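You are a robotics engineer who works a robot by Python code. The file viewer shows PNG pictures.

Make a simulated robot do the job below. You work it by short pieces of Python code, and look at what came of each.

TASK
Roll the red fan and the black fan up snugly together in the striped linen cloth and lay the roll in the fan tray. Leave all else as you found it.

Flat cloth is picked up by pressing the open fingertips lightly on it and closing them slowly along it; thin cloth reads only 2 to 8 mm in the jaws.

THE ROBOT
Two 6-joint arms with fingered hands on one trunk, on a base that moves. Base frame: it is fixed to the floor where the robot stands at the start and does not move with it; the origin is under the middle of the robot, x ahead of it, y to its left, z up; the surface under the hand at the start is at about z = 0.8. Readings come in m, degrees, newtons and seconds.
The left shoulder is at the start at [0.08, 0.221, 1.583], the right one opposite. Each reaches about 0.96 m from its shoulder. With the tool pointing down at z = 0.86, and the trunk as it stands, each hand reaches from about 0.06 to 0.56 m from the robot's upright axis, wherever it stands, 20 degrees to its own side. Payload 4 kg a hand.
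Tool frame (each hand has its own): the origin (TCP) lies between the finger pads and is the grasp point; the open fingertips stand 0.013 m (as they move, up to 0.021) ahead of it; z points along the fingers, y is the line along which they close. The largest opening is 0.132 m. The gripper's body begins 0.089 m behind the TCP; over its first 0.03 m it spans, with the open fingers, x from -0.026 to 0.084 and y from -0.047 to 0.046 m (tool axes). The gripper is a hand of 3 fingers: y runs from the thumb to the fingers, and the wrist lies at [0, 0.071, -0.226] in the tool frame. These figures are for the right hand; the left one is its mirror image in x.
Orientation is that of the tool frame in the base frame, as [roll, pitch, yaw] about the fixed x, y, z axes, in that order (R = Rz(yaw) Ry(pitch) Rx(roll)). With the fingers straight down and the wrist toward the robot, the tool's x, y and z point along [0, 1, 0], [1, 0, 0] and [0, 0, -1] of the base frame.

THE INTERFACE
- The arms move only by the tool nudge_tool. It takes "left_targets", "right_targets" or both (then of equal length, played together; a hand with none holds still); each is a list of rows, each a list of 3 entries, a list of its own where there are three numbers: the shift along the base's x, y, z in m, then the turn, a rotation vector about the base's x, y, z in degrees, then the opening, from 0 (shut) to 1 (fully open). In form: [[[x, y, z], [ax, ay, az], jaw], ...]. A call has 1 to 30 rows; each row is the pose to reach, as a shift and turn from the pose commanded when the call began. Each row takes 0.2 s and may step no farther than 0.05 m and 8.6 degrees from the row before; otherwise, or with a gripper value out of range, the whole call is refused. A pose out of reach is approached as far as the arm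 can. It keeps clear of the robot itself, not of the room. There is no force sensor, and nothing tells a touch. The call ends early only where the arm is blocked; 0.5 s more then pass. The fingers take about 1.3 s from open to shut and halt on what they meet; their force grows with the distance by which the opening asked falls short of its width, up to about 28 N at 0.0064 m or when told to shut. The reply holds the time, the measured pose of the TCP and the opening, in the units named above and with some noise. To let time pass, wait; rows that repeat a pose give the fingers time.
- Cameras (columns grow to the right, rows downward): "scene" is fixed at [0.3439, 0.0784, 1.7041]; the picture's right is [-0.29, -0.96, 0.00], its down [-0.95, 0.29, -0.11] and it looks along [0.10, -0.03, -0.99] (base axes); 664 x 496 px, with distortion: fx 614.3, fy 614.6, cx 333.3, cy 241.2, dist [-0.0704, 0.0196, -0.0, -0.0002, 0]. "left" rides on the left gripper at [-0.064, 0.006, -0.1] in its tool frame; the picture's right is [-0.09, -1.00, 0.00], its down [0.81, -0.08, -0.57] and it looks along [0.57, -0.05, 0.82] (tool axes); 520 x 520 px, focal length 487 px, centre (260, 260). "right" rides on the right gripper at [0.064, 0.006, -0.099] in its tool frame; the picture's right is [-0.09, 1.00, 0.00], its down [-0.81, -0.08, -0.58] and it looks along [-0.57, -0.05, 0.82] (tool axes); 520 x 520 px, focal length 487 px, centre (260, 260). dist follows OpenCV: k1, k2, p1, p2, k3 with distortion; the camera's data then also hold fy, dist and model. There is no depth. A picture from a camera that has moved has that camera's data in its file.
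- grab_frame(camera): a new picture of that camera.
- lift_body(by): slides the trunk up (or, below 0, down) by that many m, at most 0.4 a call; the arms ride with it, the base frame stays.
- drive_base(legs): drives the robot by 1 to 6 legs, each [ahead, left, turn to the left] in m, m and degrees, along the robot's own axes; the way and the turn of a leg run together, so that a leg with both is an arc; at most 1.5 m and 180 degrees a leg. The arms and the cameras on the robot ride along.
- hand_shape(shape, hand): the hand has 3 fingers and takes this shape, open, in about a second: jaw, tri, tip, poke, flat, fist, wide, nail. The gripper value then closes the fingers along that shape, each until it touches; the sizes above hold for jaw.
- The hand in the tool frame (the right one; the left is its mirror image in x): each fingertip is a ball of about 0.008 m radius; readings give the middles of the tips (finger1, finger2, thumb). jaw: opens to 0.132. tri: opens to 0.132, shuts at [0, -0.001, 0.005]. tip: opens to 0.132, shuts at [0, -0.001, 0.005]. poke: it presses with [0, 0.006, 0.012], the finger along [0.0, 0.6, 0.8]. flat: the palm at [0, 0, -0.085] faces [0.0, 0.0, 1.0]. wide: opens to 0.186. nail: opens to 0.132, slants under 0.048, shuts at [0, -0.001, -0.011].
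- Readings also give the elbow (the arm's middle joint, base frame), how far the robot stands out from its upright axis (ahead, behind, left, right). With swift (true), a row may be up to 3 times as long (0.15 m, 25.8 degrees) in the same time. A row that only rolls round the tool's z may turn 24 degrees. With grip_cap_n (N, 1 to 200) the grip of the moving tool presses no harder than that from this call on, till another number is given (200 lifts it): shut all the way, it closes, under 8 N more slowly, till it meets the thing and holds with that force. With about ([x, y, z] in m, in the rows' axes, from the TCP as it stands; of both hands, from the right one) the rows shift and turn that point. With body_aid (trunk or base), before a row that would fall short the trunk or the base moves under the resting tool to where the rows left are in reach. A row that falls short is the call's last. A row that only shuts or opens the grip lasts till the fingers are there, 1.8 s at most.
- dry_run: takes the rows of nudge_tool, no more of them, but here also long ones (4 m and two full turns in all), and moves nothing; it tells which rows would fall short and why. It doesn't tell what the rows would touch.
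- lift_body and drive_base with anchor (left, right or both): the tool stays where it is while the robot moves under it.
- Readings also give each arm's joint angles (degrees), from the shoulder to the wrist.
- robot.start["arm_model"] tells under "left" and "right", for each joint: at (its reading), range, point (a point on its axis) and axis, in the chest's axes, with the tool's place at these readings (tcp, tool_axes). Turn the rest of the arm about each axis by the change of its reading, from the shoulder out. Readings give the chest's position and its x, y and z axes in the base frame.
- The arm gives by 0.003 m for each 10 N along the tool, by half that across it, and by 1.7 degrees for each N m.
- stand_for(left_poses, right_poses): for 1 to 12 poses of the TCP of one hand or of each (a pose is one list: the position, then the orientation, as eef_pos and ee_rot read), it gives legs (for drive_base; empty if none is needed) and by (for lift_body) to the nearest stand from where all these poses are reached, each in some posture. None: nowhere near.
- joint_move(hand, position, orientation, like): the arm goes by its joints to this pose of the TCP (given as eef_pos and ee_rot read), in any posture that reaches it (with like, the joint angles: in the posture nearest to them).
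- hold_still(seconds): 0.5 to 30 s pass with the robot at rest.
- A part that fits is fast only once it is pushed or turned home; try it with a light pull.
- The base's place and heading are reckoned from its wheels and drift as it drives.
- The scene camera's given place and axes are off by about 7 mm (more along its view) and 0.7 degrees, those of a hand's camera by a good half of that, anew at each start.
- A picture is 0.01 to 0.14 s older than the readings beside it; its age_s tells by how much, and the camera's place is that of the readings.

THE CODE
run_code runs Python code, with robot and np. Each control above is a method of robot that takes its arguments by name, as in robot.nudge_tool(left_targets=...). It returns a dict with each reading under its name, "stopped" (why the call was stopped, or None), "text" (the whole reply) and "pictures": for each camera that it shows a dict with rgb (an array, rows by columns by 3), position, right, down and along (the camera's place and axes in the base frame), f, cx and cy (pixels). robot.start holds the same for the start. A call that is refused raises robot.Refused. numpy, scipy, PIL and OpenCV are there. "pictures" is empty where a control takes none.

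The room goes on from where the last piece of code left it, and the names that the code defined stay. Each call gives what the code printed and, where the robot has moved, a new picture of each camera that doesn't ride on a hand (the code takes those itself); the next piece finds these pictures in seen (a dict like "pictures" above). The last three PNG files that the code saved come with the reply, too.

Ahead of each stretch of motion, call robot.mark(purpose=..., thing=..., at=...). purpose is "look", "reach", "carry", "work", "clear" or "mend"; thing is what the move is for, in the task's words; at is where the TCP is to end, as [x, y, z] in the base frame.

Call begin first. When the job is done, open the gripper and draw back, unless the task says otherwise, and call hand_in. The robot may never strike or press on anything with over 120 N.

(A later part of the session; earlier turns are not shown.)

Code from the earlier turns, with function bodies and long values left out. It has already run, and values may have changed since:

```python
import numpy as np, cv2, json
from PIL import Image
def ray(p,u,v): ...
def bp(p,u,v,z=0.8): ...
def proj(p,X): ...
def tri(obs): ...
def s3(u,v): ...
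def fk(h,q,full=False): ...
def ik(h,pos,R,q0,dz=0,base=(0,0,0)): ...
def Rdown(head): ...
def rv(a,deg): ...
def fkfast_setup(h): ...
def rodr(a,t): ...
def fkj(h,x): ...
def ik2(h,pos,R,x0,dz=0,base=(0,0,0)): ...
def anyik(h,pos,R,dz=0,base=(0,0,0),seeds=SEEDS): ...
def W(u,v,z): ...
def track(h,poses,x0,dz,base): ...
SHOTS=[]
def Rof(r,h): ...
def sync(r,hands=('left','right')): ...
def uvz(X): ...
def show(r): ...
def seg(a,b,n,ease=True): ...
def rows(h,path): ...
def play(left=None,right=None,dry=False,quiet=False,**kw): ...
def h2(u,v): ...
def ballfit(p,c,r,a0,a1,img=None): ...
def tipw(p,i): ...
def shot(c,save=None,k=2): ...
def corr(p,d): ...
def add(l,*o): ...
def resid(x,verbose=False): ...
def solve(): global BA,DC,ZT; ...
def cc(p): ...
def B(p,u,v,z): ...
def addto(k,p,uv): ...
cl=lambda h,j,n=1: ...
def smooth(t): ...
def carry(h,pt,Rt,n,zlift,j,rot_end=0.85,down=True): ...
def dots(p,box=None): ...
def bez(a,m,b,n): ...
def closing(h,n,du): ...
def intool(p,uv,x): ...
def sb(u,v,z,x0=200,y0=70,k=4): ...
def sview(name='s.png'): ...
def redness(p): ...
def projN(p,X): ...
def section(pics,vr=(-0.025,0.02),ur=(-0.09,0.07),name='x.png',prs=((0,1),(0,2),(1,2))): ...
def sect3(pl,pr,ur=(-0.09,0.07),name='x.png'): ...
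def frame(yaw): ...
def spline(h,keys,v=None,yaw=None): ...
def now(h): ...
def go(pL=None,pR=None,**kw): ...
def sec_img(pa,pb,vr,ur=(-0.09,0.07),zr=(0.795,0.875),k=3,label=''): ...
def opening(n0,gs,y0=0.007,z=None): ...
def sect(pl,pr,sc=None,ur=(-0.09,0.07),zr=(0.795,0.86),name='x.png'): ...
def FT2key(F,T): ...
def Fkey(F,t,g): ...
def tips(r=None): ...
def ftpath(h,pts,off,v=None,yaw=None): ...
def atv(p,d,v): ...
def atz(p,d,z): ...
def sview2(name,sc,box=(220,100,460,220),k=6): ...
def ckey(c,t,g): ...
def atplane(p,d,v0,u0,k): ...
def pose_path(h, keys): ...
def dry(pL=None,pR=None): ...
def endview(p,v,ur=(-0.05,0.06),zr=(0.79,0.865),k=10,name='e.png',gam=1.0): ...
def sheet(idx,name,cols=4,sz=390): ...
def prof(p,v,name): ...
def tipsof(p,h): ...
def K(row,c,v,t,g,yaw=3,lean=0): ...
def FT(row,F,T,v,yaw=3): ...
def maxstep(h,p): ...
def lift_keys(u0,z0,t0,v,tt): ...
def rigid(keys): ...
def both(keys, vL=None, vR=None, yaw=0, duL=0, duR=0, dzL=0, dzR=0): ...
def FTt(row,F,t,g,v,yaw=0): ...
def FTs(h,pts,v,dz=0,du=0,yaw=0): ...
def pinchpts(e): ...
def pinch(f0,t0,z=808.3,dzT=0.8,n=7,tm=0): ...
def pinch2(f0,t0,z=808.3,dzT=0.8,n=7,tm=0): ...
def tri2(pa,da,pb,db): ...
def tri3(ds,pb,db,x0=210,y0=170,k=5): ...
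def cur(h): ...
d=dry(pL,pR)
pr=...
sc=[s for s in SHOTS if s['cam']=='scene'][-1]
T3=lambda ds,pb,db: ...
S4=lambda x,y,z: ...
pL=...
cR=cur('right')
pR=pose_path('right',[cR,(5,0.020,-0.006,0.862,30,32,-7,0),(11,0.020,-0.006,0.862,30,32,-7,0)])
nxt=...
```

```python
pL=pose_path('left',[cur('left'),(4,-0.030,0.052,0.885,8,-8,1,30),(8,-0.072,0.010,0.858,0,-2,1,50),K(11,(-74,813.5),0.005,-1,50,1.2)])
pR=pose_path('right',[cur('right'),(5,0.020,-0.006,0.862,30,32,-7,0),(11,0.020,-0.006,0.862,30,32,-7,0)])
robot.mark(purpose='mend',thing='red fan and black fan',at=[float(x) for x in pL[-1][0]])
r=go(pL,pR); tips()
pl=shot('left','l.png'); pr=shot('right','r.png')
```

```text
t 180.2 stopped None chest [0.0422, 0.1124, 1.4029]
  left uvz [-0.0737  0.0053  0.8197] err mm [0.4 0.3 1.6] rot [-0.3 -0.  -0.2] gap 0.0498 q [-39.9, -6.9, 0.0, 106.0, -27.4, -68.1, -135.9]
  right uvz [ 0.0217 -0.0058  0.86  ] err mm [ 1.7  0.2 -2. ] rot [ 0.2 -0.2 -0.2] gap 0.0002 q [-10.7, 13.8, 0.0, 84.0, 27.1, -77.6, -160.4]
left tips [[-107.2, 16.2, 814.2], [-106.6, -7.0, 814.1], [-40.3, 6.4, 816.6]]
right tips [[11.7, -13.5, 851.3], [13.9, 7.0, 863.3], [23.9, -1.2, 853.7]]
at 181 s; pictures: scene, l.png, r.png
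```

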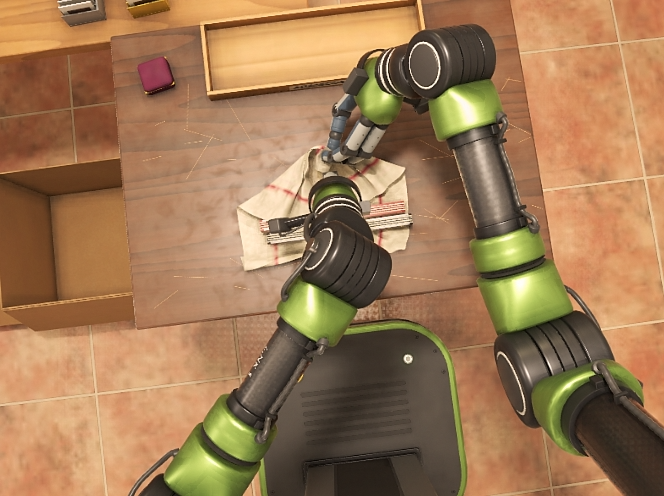

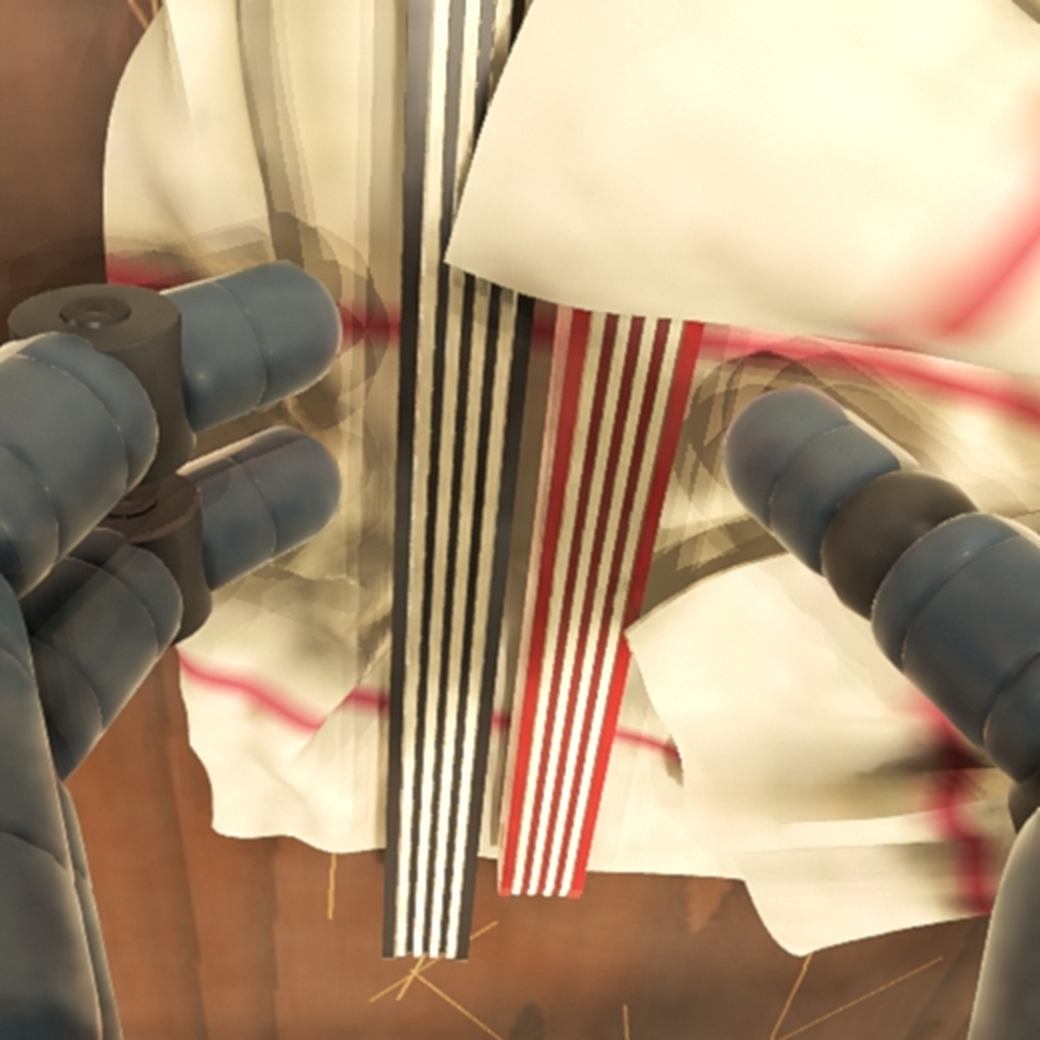

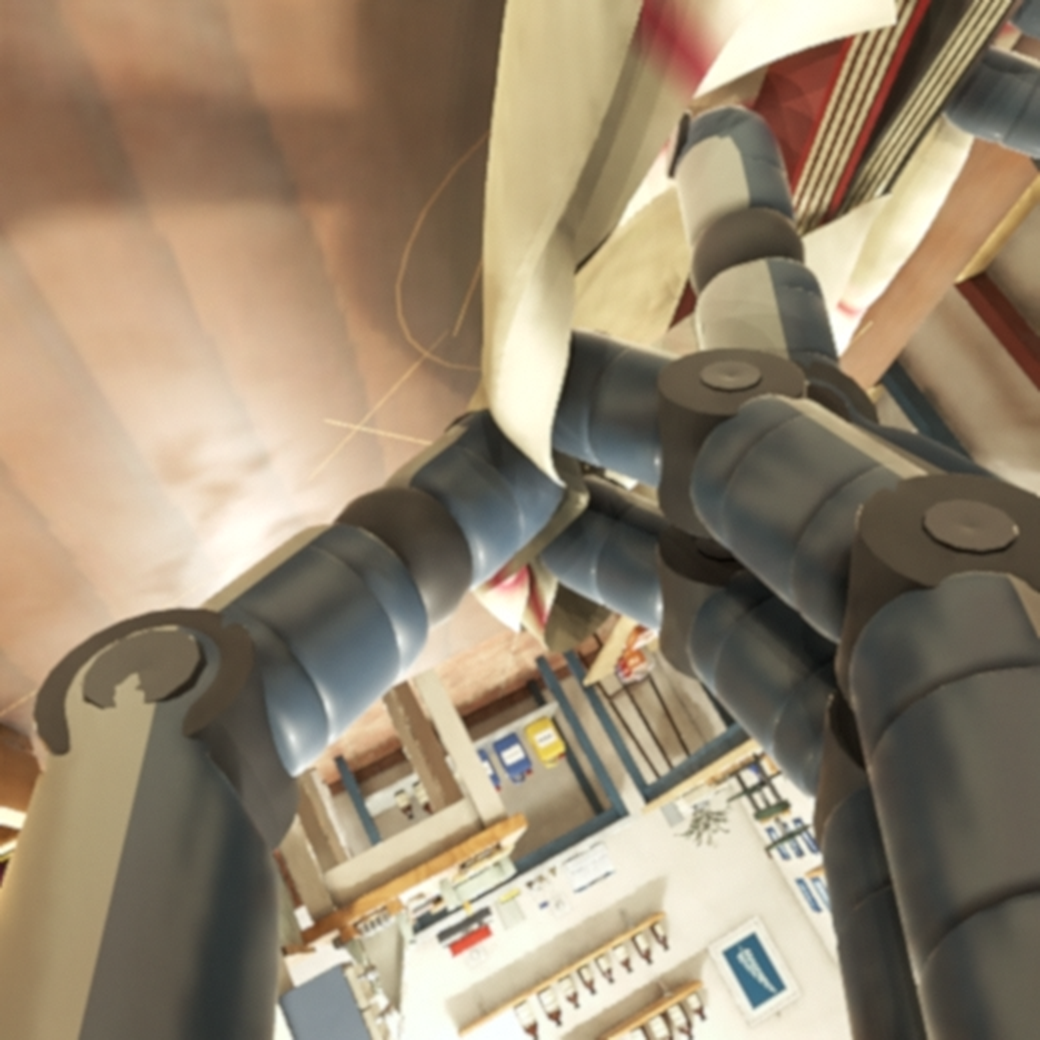

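```python
print(cur('left'),cur('right'))
print(tips())
pl=shot('left','l.png'); pr=shot('right','r.png'); sc=shot('scene','s.png')
```

```text
(0, np.float64(-0.07408028106961148), np.float64(0.004999999999999998), np.float64(0.8180992993977195), np.float64(-1.0), np.float64(0.0), np.float64(1.2000000000000004), np.float64(50.0)) (0, np.float64(0.020000000000000004), np.float64(-0.0059999999999999975), np.float64(0.862), np.float64(29.999999999999996), np.float64(31.999999999999993), np.float64(-6.999999999999999), np.float64(0.0))
left tips [[-107.2, 16.2, 814.2], [-106.6, -7.0, 814.1], [-40.3, 6.4, 816.6]]
right tips [[11.7, -13.5, 851.3], [13.9, 7.0, 863.3], [23.9, -1.2, 853.7]]
None
at 181 s; pictures: l.png, r.png, s.png
```

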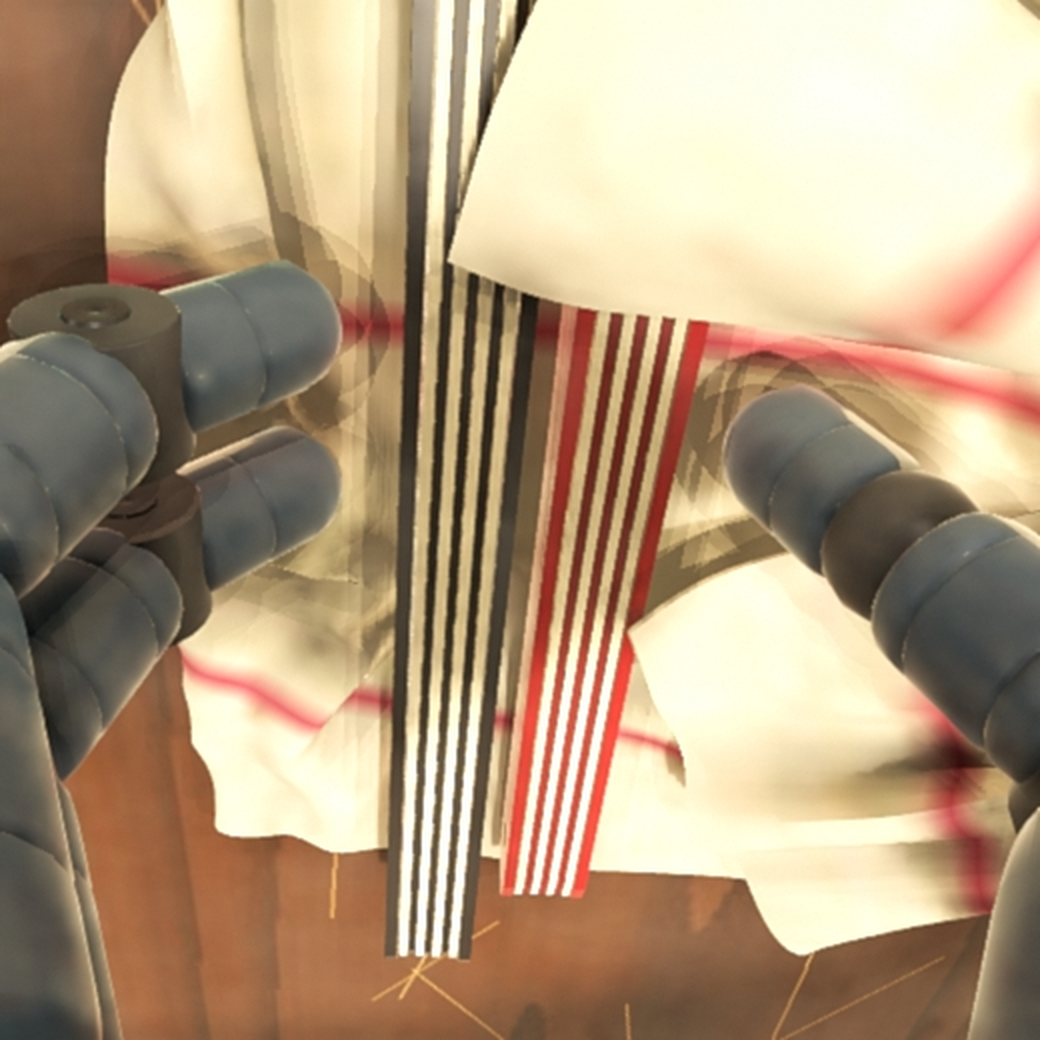

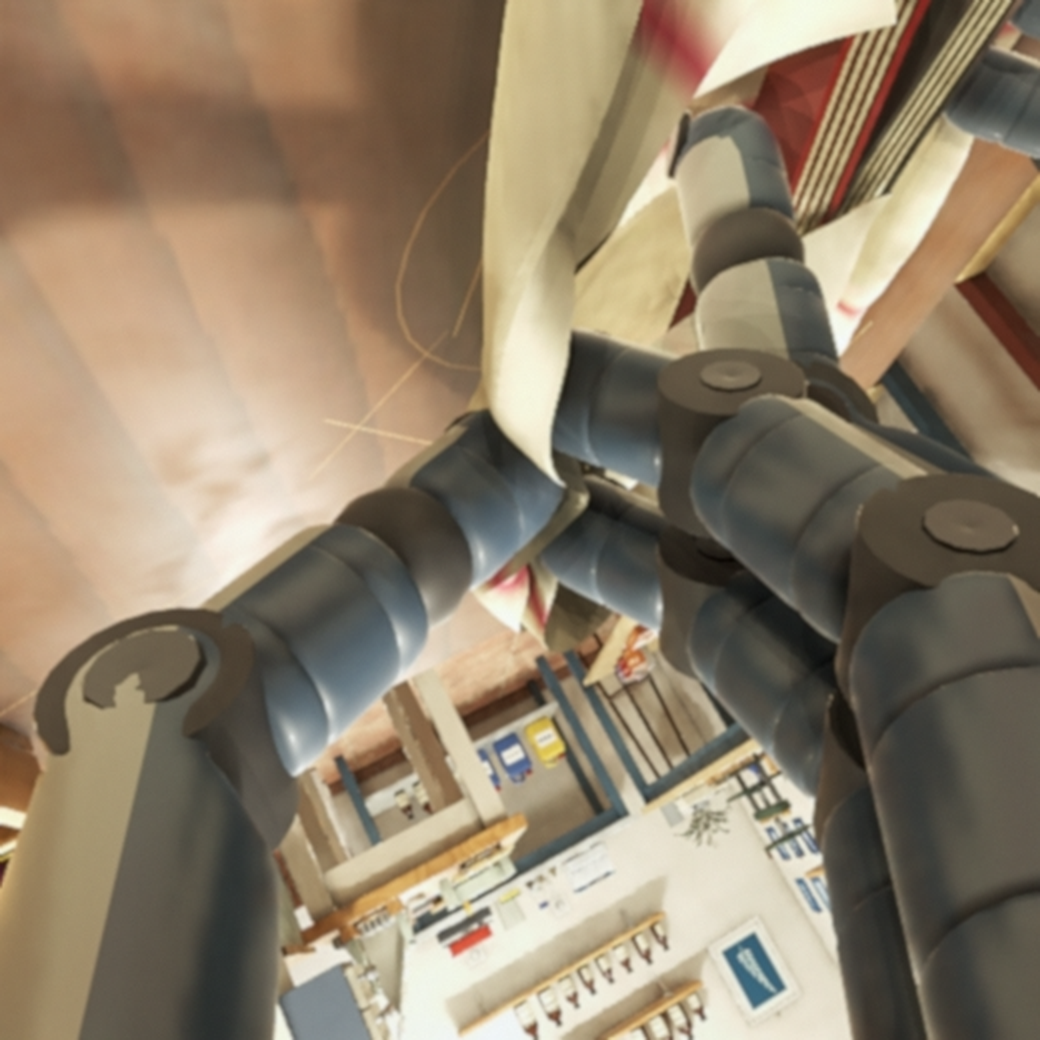

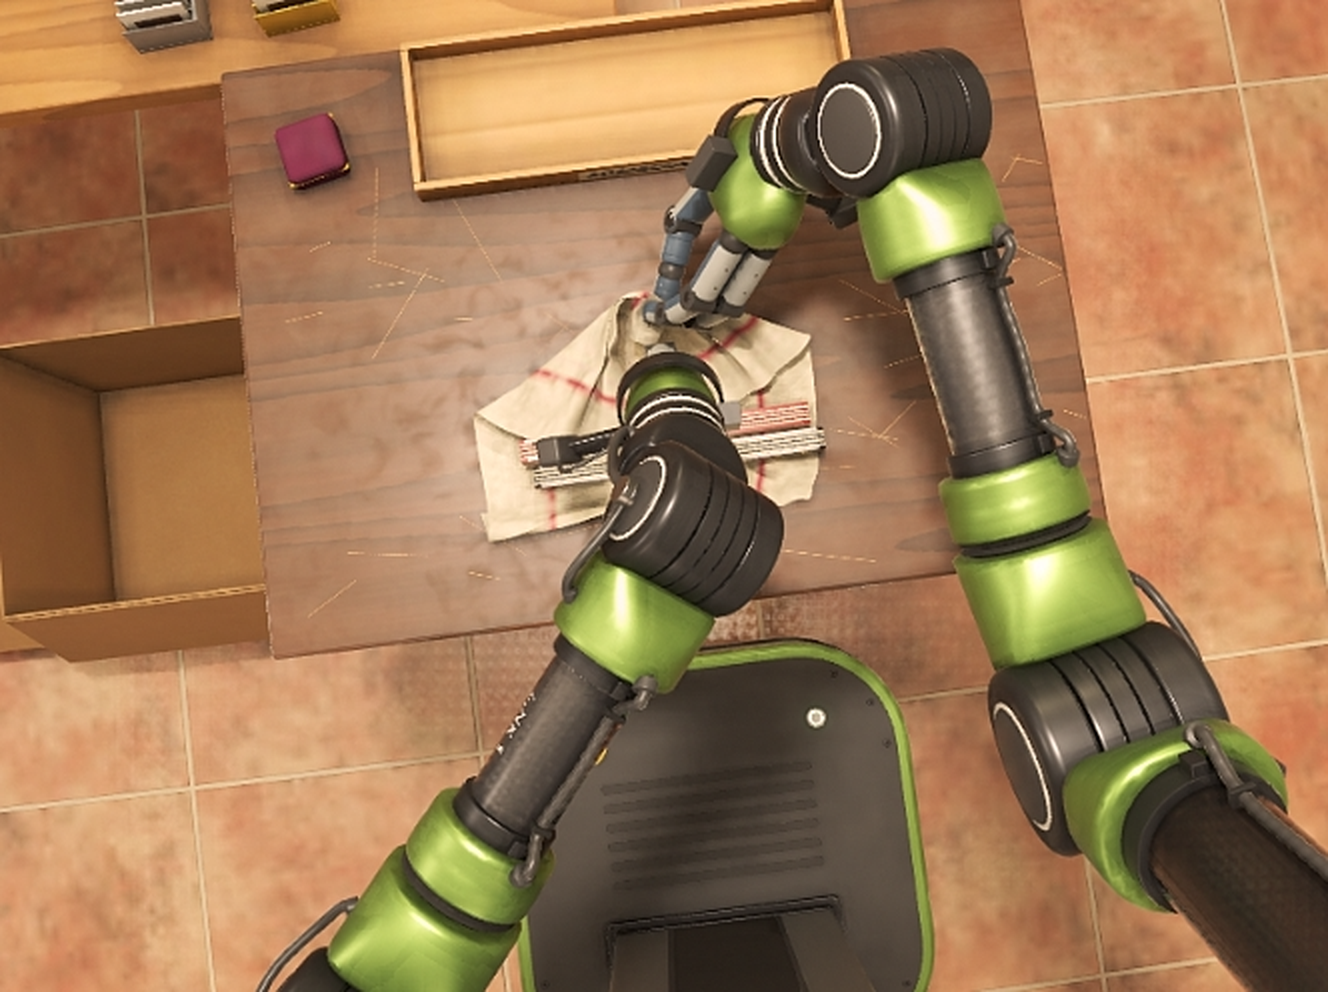

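```python
robot.mark(purpose='mend',thing='red fan and black fan',at=[float(x) for x in W(-0.074,0.005,0.816)])
pL=pose_path('left',[cur('left'),K(2,(-73.5,812),0.005,-1,40,1.2),K(4,(-73.5,812),0.005,-1,28,1.2),K(5,(-73.5,812),0.005,-1,23,1.2)])
print(dry(pL))
r=go(pL,None,grip_cap_n=9); print(r['stopped'],r['left_gripper'] if 'left_gripper' in r else [k for k in r.keys()])
tips()
pl=shot('left','l.png'); pr=shot('right','r.png')
```

```text
every row is in reach
t 187.7 stopped None chest [0.0421, 0.1124, 1.4029]
  left uvz [-0.072   0.0039  0.817 ] err mm [ 1.6 -1.1  0.4] rot [-0.3 -0.  -0.1] gap 0.0301 q [-39.8, -6.8, 0.0, 105.7, -27.4, -67.8, -135.8]
  right uvz [ 0.0216 -0.0058  0.86  ] err mm [ 1.6  0.2 -2. ] rot [ 0.2 -0.2 -0.2] gap 0.0002 q [-10.7, 13.8, 0.0, 84.0, 27.1, -77.6, -160.4]
None ['stopped', 'text', 'time', 'left_eef_pos', 'left_ee_rot', 'left_finger_gap', 'left_shape', 'left_fingertips', 'left_joint angles', 'left_elbow', 'right_eef_pos', 'right_ee_rot', 'right_finger_gap', 'right_shape', 'right_fingertips', 'right_joint angles', 'right_elbow', "left joints allow a turn about the tool's z of", 'trunk travel left (down, up)', 'robot x, y, heading', 'stands out', 'chest position', 'chest axes', 'pictures']
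left tips [[-95.4, 15.2, 812.3], [-94.5, -8.1, 811.1], [-50.2, 4.2, 814.3]]
right tips [[11.6, -13.5, 851.3], [13.8, 7.0, 863.3], [23.8, -1.2, 853.7]]
at 189 s; pictures: scene, l.png, r.png
```

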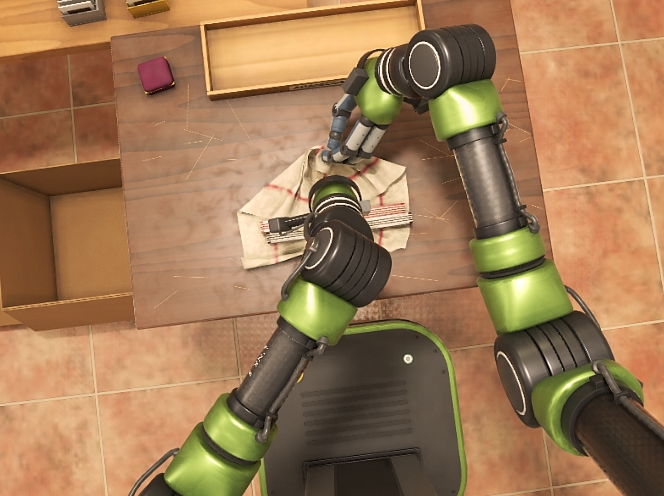

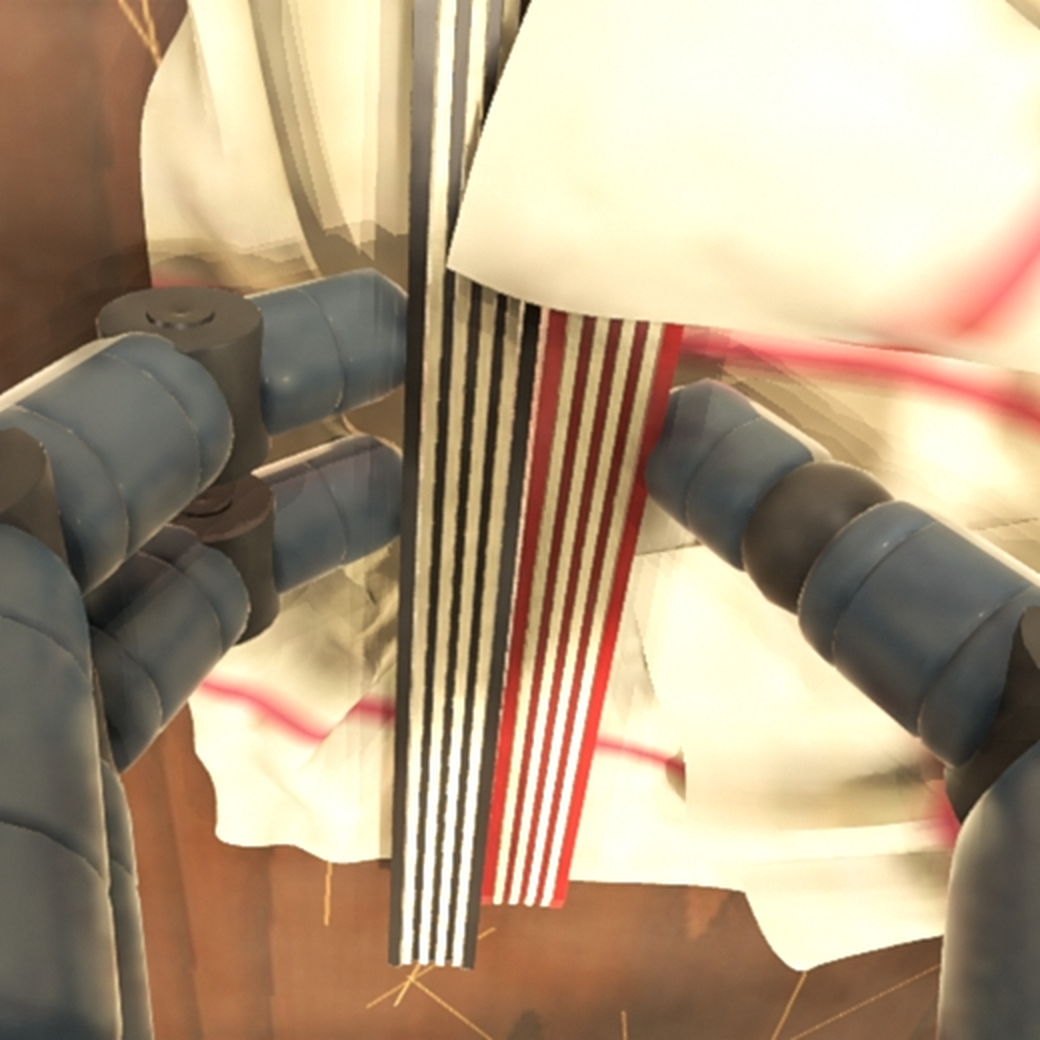

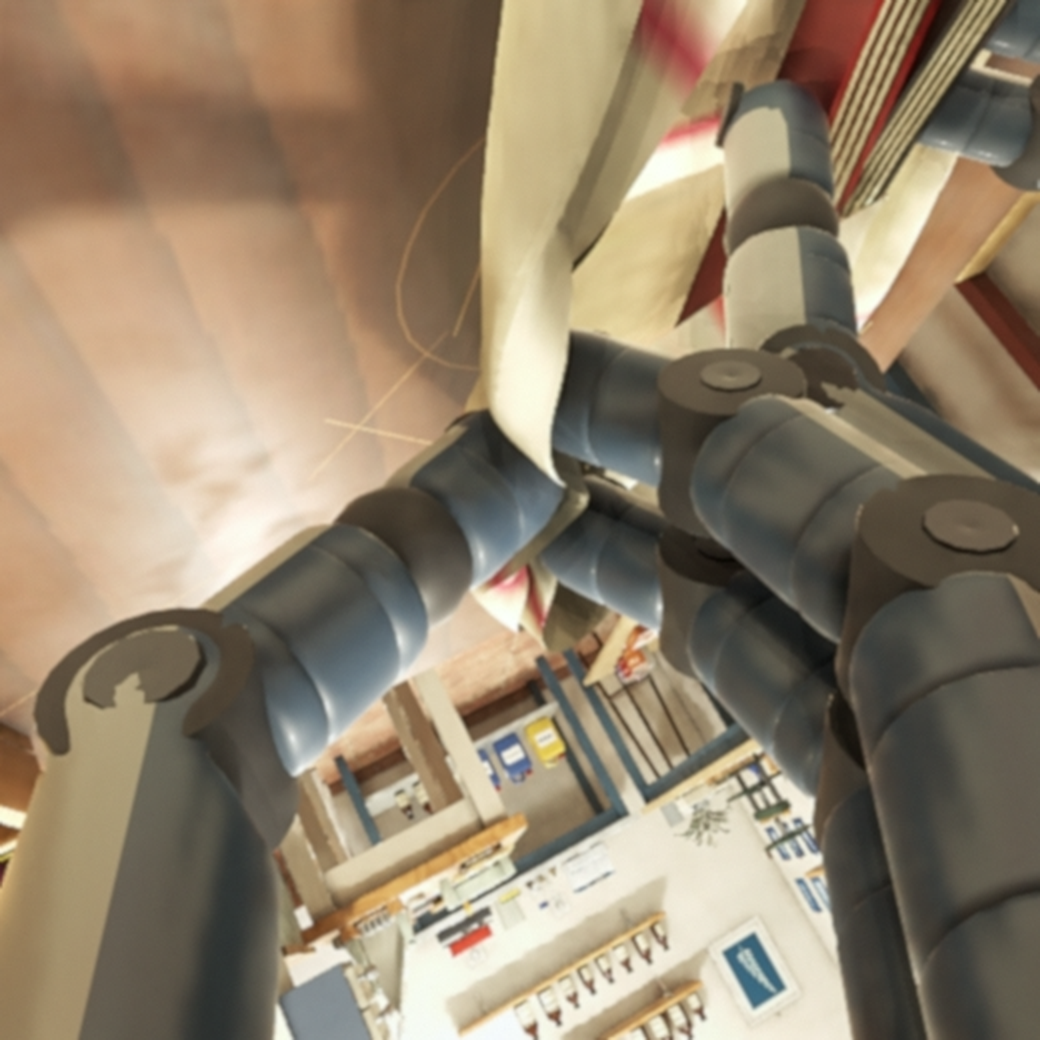

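```python
robot.mark(purpose='mend',thing='red fan and black fan',at=[float(x) for x in W(-0.04,0.225,0.816)])
pL=pose_path('left',[cur('left'),K(2,(-85,823),0.007,-1,23,1.2),K(5,(-125,840),0.02,-1,23,3)])
print(dry(pL),maxstep('left',pL))
r=go(pL,None); tips()
pl=shot('left','l.png'); sc=shot('scene'); sview2('s.png',sc,(190,100,470,320),4)
```

```text
every row is in reach (np.float64(0.893333333333334), np.float64(0.018487819228809734))
t 190.1 stopped None chest [0.0422, 0.1118, 1.4042]
  left uvz [-0.1246  0.0187  0.8453] err mm [ 0.5 -1.3  0.7] rot [-0.4 -0.1  0.2] gap 0.03 q [-44.7, -13.6, 0.0, 116.7, -30.2, -74.7, -131.5]
  right uvz [ 0.0214 -0.0055  0.8601] err mm [ 1.4  0.5 -1.9] rot [ 0.2 -0.2 -0.2] gap 0.0002 q [-10.7, 13.8, 0.0, 83.9, 27.1, -77.6, -160.4]
left tips [[-148.3, 29.2, 840.6], [-146.6, 5.9, 839.3], [-102.8, 19.8, 842.6]]
right tips [[11.4, -13.3, 851.4], [13.7, 7.3, 863.4], [23.6, -1.0, 853.8]]
at 191 s; pictures: scene, l.png, s.png
```

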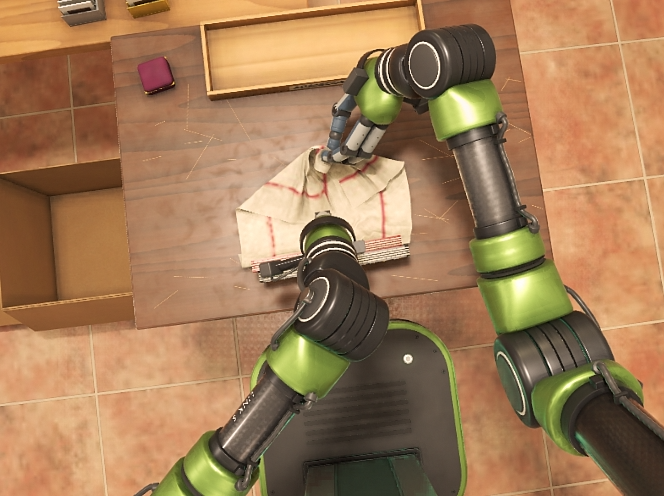

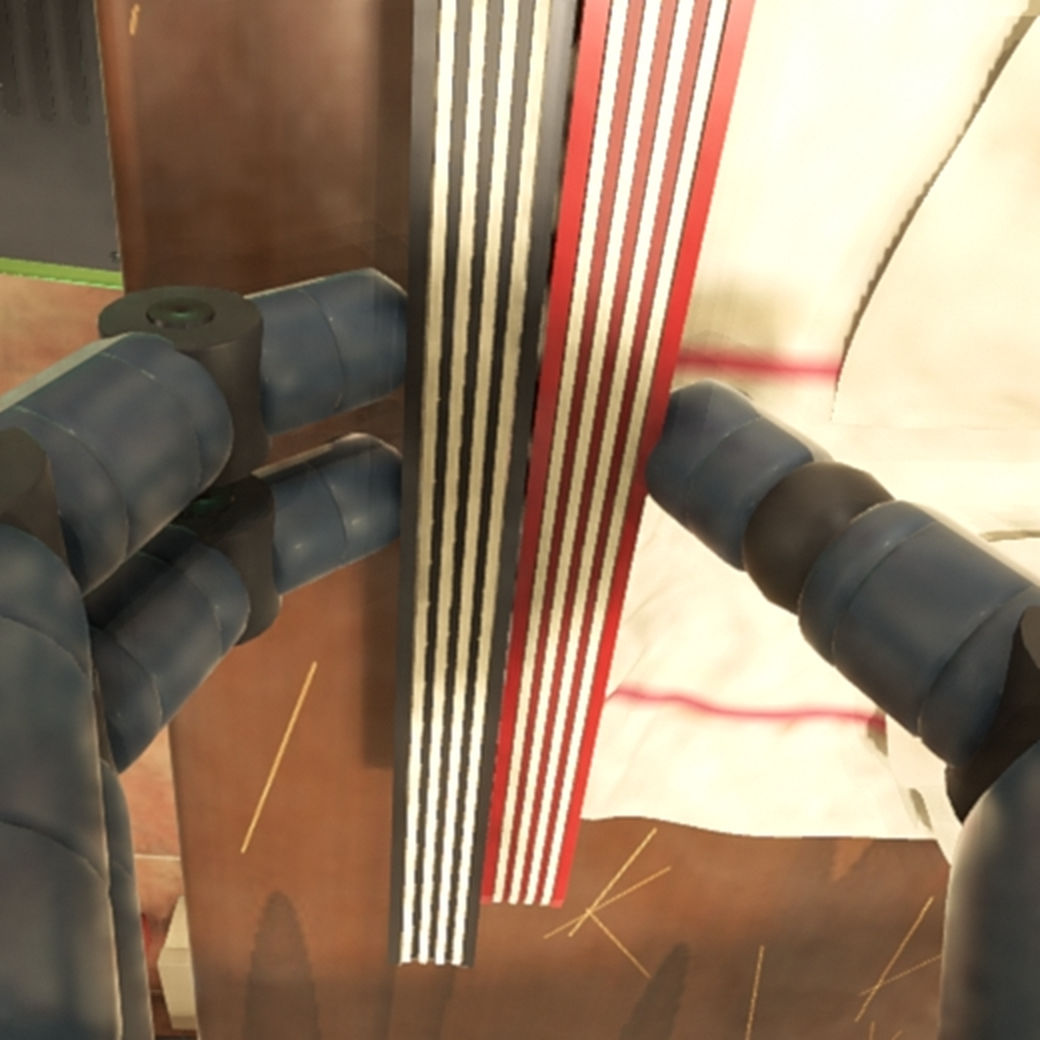

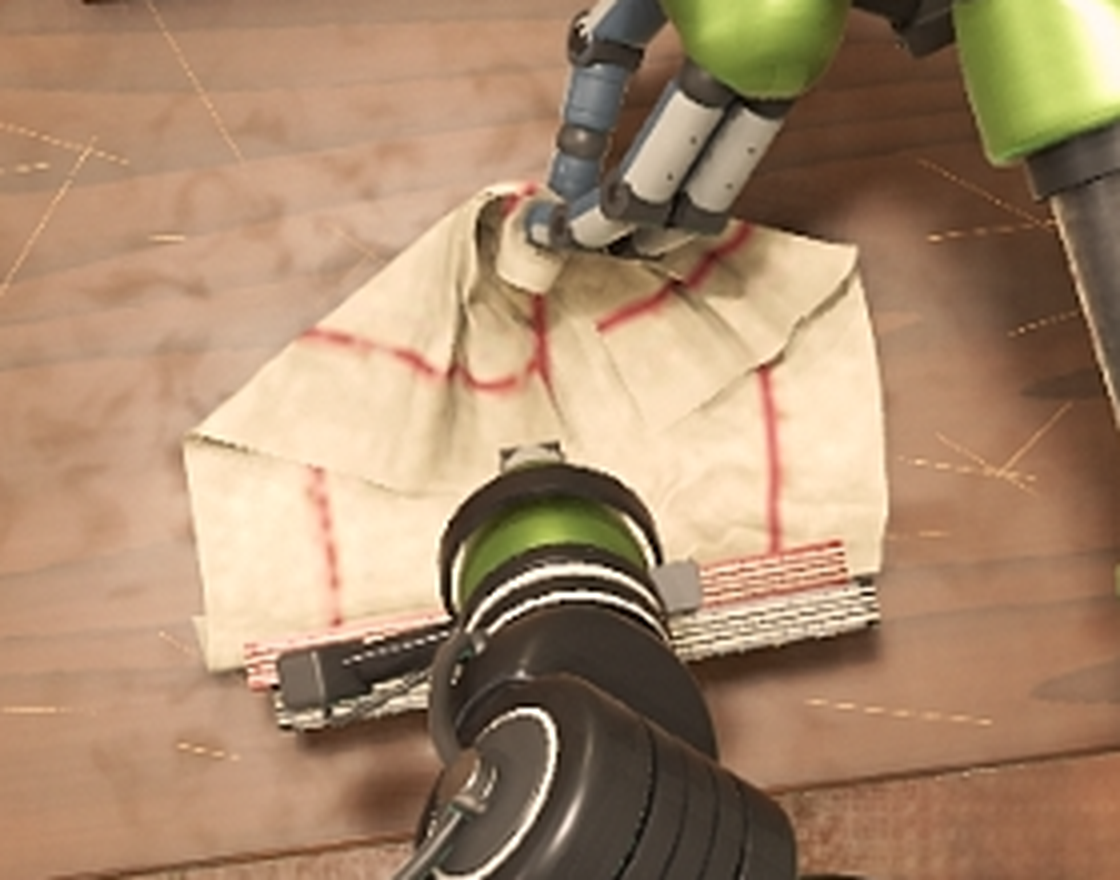

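```python
pL=pose_path('left',[cur('left'),K(6,(-100,852),0.15,-1,23,45),K(12,(-45,835),0.228,0,23,82),K(15,(-40,812),0.230,0,23,85)])
print(maxstep('left',pL),dry(pL))
for t,l in ((20,10),(10,10),(0,5)):
    pR=pose_path('right',[cur('right'),(7,0.07,0.0,0.868,(30+t)/2,(32+l)/2,-3,0),(15,0.122,0.004,0.872,t,l,0,0)])
    print(t,l,maxstep('right',pR),dry(pL,pR))
for x,y in [(190,437),(208,668),(193,618),(857,247),(887,570),(480,190),(530,185)]:
    print(np.round(1000*sb(x,y,0.803,190,100,4)))
```

```text
(np.float64(7.6422152797733505), np.float64(0.025828720597175794)) every row is in reach
20 10 (np.float64(1.79143047450945), np.float64(0.00753926287285633)) every row is in reach
10 10 (np.float64(2.0956708936599435), np.float64(0.00753926287285633)) every row is in reach
0 5 (np.float64(2.8442181410038425), np.float64(0.00753926287285633)) every row is in reach
[-35. 144. 803.]
[-119.  146.  803.]
[-101.  149.  803.]
[   7. -106.  803.]
[-112. -102.  803.]
[ 44.  29. 803.]
[ 44.  10. 803.]
at 193 s; pictures: scene
```

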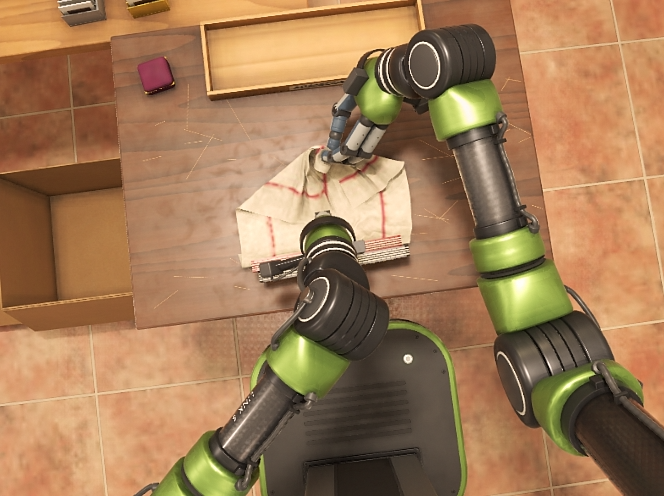

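```python
robot.mark(purpose='mend',thing='red fan, black fan and striped linen cloth',at=[float(x) for x in W(-0.04,0.232,0.816)])
pL=pose_path('left',[cur('left'),K(6,(-100,852),0.15,-1,23,45),K(12,(-45,835),0.230,0,23,82),K(15,(-40,811),0.232,1,23,85)])
pR=pose_path('right',[cur('right'),(7,0.07,0.003,0.866,25,21,-3,0),(15,0.122,0.012,0.870,18,10,0,0)])
print(dry(pL,pR))
r=go(pL,pR); tips()
pl=shot('left','l.png'); pr=shot('right','r.png'); sc=shot('scene'); sview2('s.png',sc,(140,60,460,320),4)
```

```text
every row is in reach
t 197.0 stopped None chest [0.0432, 0.1131, 1.4038]
  left uvz [-0.0398  0.2317  0.8169] err mm [ 0.2 -0.3  1.3] rot [-0.1  0.   0.2] gap 0.03 q [-8.8, -2.7, 0.0, 102.0, -39.5, -99.5, -92.8]
  right uvz [0.124  0.0137 0.8679] err mm [ 2.   1.7 -2.1] rot [ 0.2 -0.2  0.1] gap 0.0002 q [-19.9, 29.8, 0.0, 67.4, 1.5, -72.8, -158.1]
left tips [[-53.5, 209.5, 813.1], [-30.2, 207.9, 811.7], [-37.8, 253.4, 813.4]]
right tips [[115.8, 2.4, 861.4], [115.7, 26.1, 864.7], [127.2, 15.7, 860.8]]
at 198 s; pictures: scene, l.png, r.png, s.png
```

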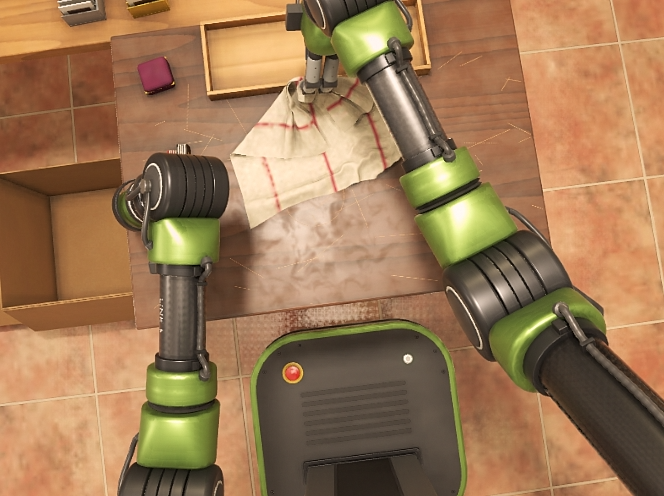

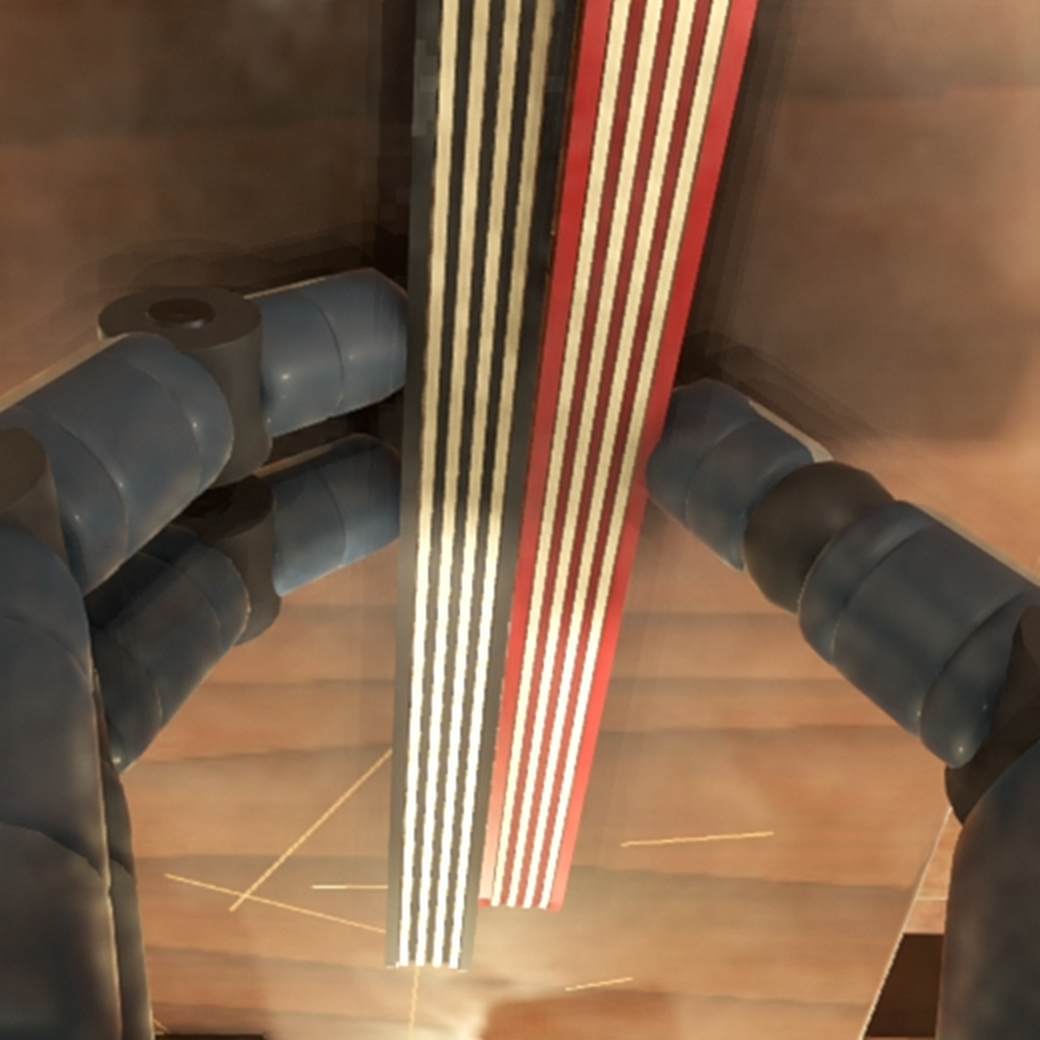

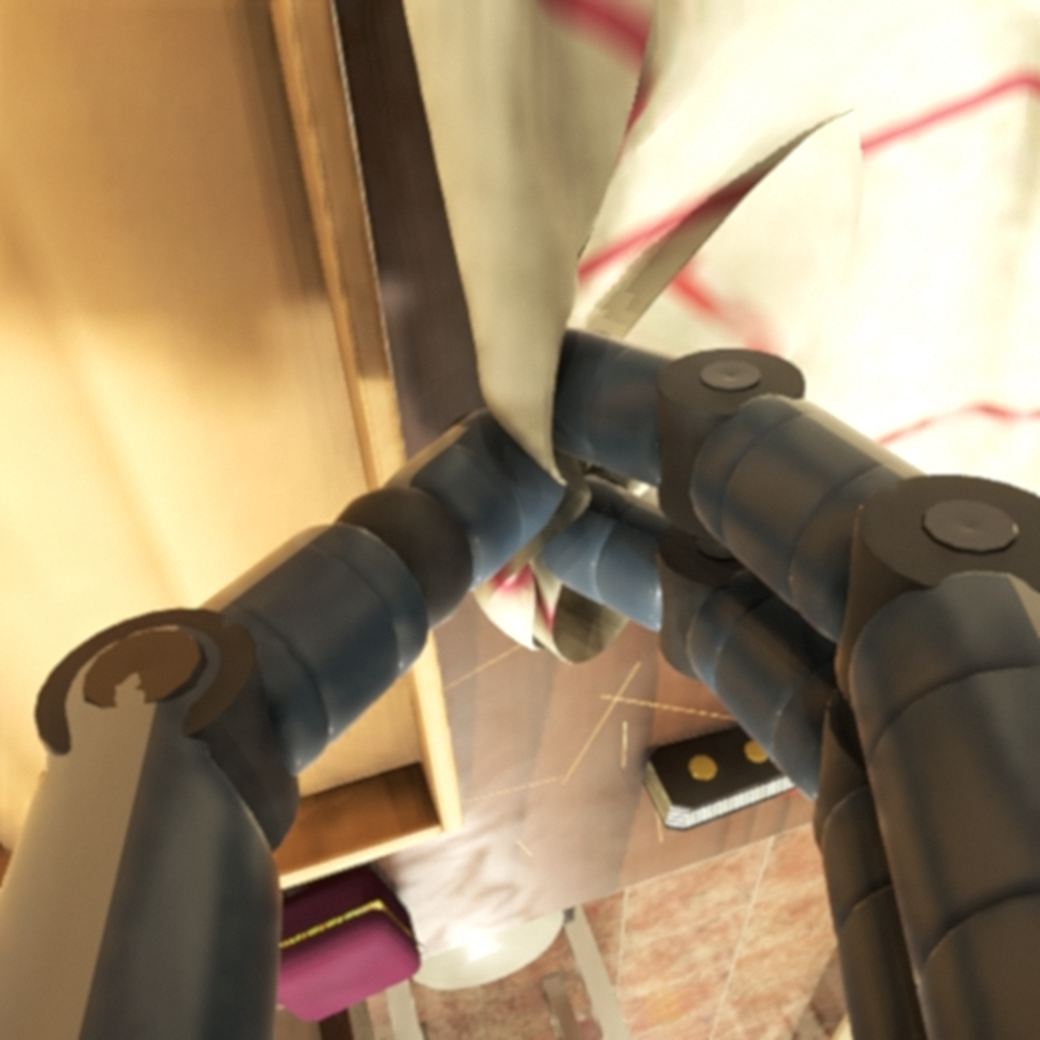

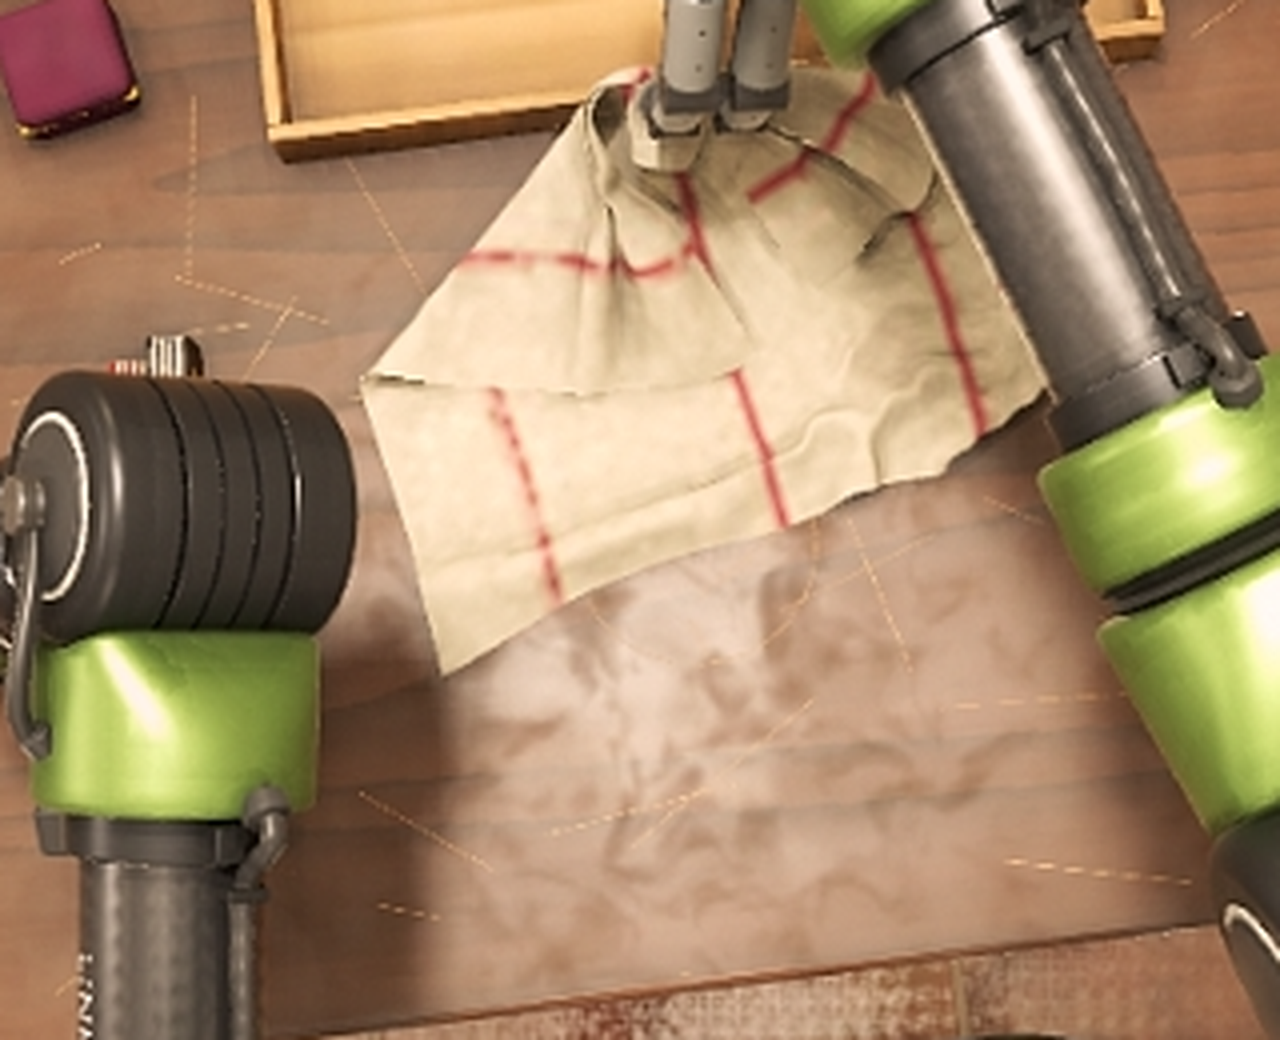

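```python
for x,y in [(442,678),(557,603),(660,562),(787,527),(880,487),(945,472),(983,436),(1045,390),(365,385),(745,370),(430,565),(545,540),(760,455),(850,410),(495,388),(912,215)]:
    print((x,y),np.round(1000*sb(x,y,0.803,140,60,4)))
im=Image.fromarray(sc['rgb']).crop((220,130,420,240)).resize((1400,770),Image.BICUBIC)
a=np.asarray(im).astype(float); a=np.clip((a-150)*2.6+90,0,255); Image.fromarray(a.astype(np.uint8)).save('s.png')
```

```text
(442, 678) [-67. 128. 803.]
(557, 603) [-44.  84. 803.]
(660, 562) [-33.  45. 803.]
(787, 527) [-26.  -3. 803.]
(880, 487) [-15. -38. 803.]
(945, 472) [-12. -62. 803.]
(983, 436) [ -1. -78. 803.]
(1045, 390) [  14. -103.  803.]
(365, 385) [ 45. 146. 803.]
(745, 370) [ 34.   6. 803.]
(430, 565) [-25. 128. 803.]
(545, 540) [-20.  86. 803.]
(760, 455) [  2.   4. 803.]
(850, 410) [ 15. -31. 803.]
(495, 388) [ 38.  98. 803.]
(912, 215) [ 85. -62. 803.]
at 198 s; pictures: s.png
```

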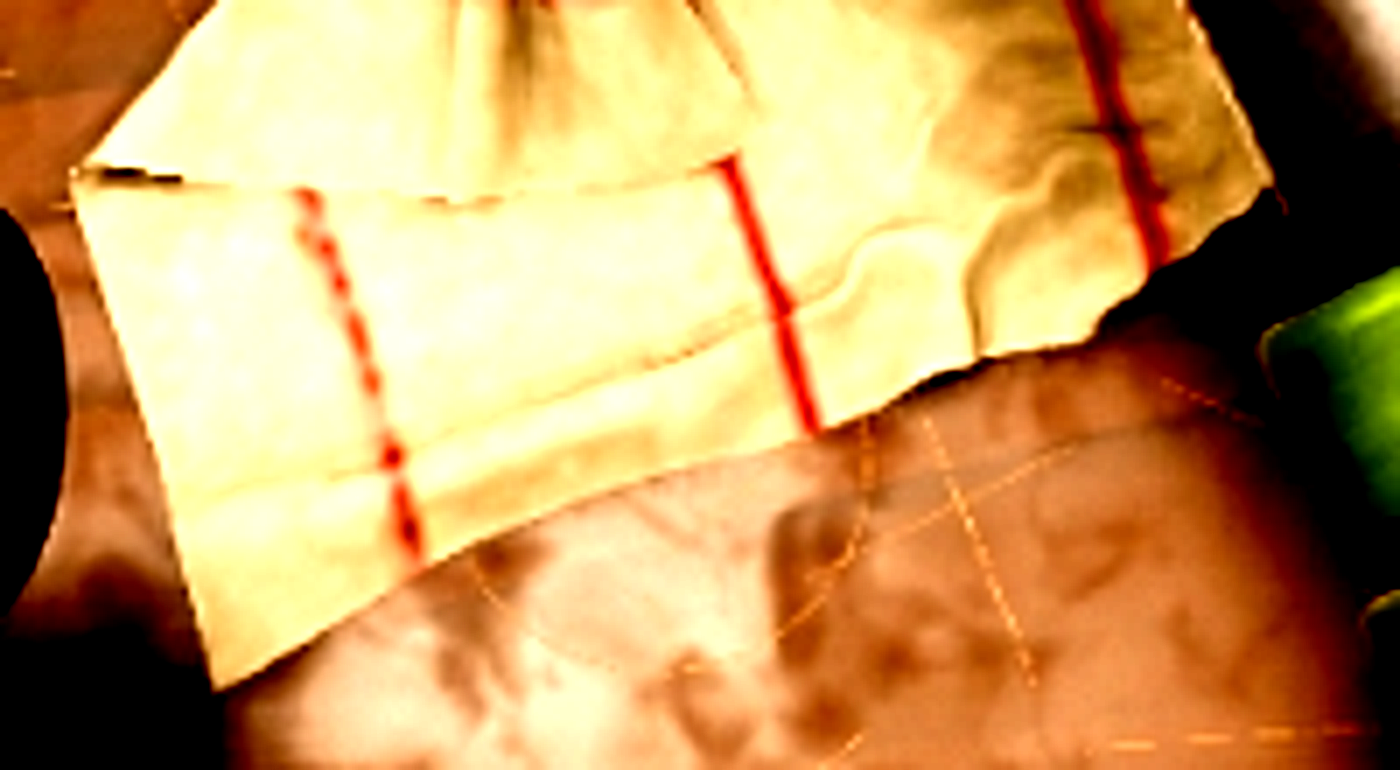

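```python
robot.mark(purpose='mend',thing='striped linen cloth',at=[float(x) for x in W(-0.02,0.112,0.85)])
pL=pose_path('left',[cur('left'),K(1,(-40,809.5),0.232,1,23,85),K(2,(-40,809.5),0.232,1,30,85),K(4,(-40,811),0.232,1,46,85),K(7,(-40,850),0.228,1,48,82),K(12,(-35,862),0.16,0,44,45),K(17,(-22,845),0.112,0,40,14)])
pR=pose_path('right',[cur('right'),(3,0.112,0.012,0.850,15,8,0,0),(6,0.112,0.012,0.852,14,8,0,36),(9,0.105,0.0,0.890,10,6,2,44),(13,0.06,-0.06,0.885,4,2,7,48),(17,0.035,-0.09,0.862,0,0,10,50)])
print(maxstep('left',pL),maxstep('right',pR),dry(pL,pR))
r=go(pL,pR); tips()
pl=shot('left','l.png'); pr=shot('right','r.png'); sc=shot('scene'); sview2('s.png',sc,(140,60,460,320),4)
```

```text
(np.float64(9.18895551440188), np.float64(0.017582526499116125)) (np.float64(2.3119347391003964), np.float64(0.022796925446051296)) every row is in reach
Traceback (most recent call last):
  File "code114", line 5, in <module>
    r=go(pL,pR); tips()
  File "code35", line 16, in go
    r=play(pL,pR,**kw)
  File "code7", line 29, in play
    r=robot.nudge_tool(**a,**kw)
Refused: row 10 steps farther than a row can; nothing moved
at 198 s; pictures: scene
```

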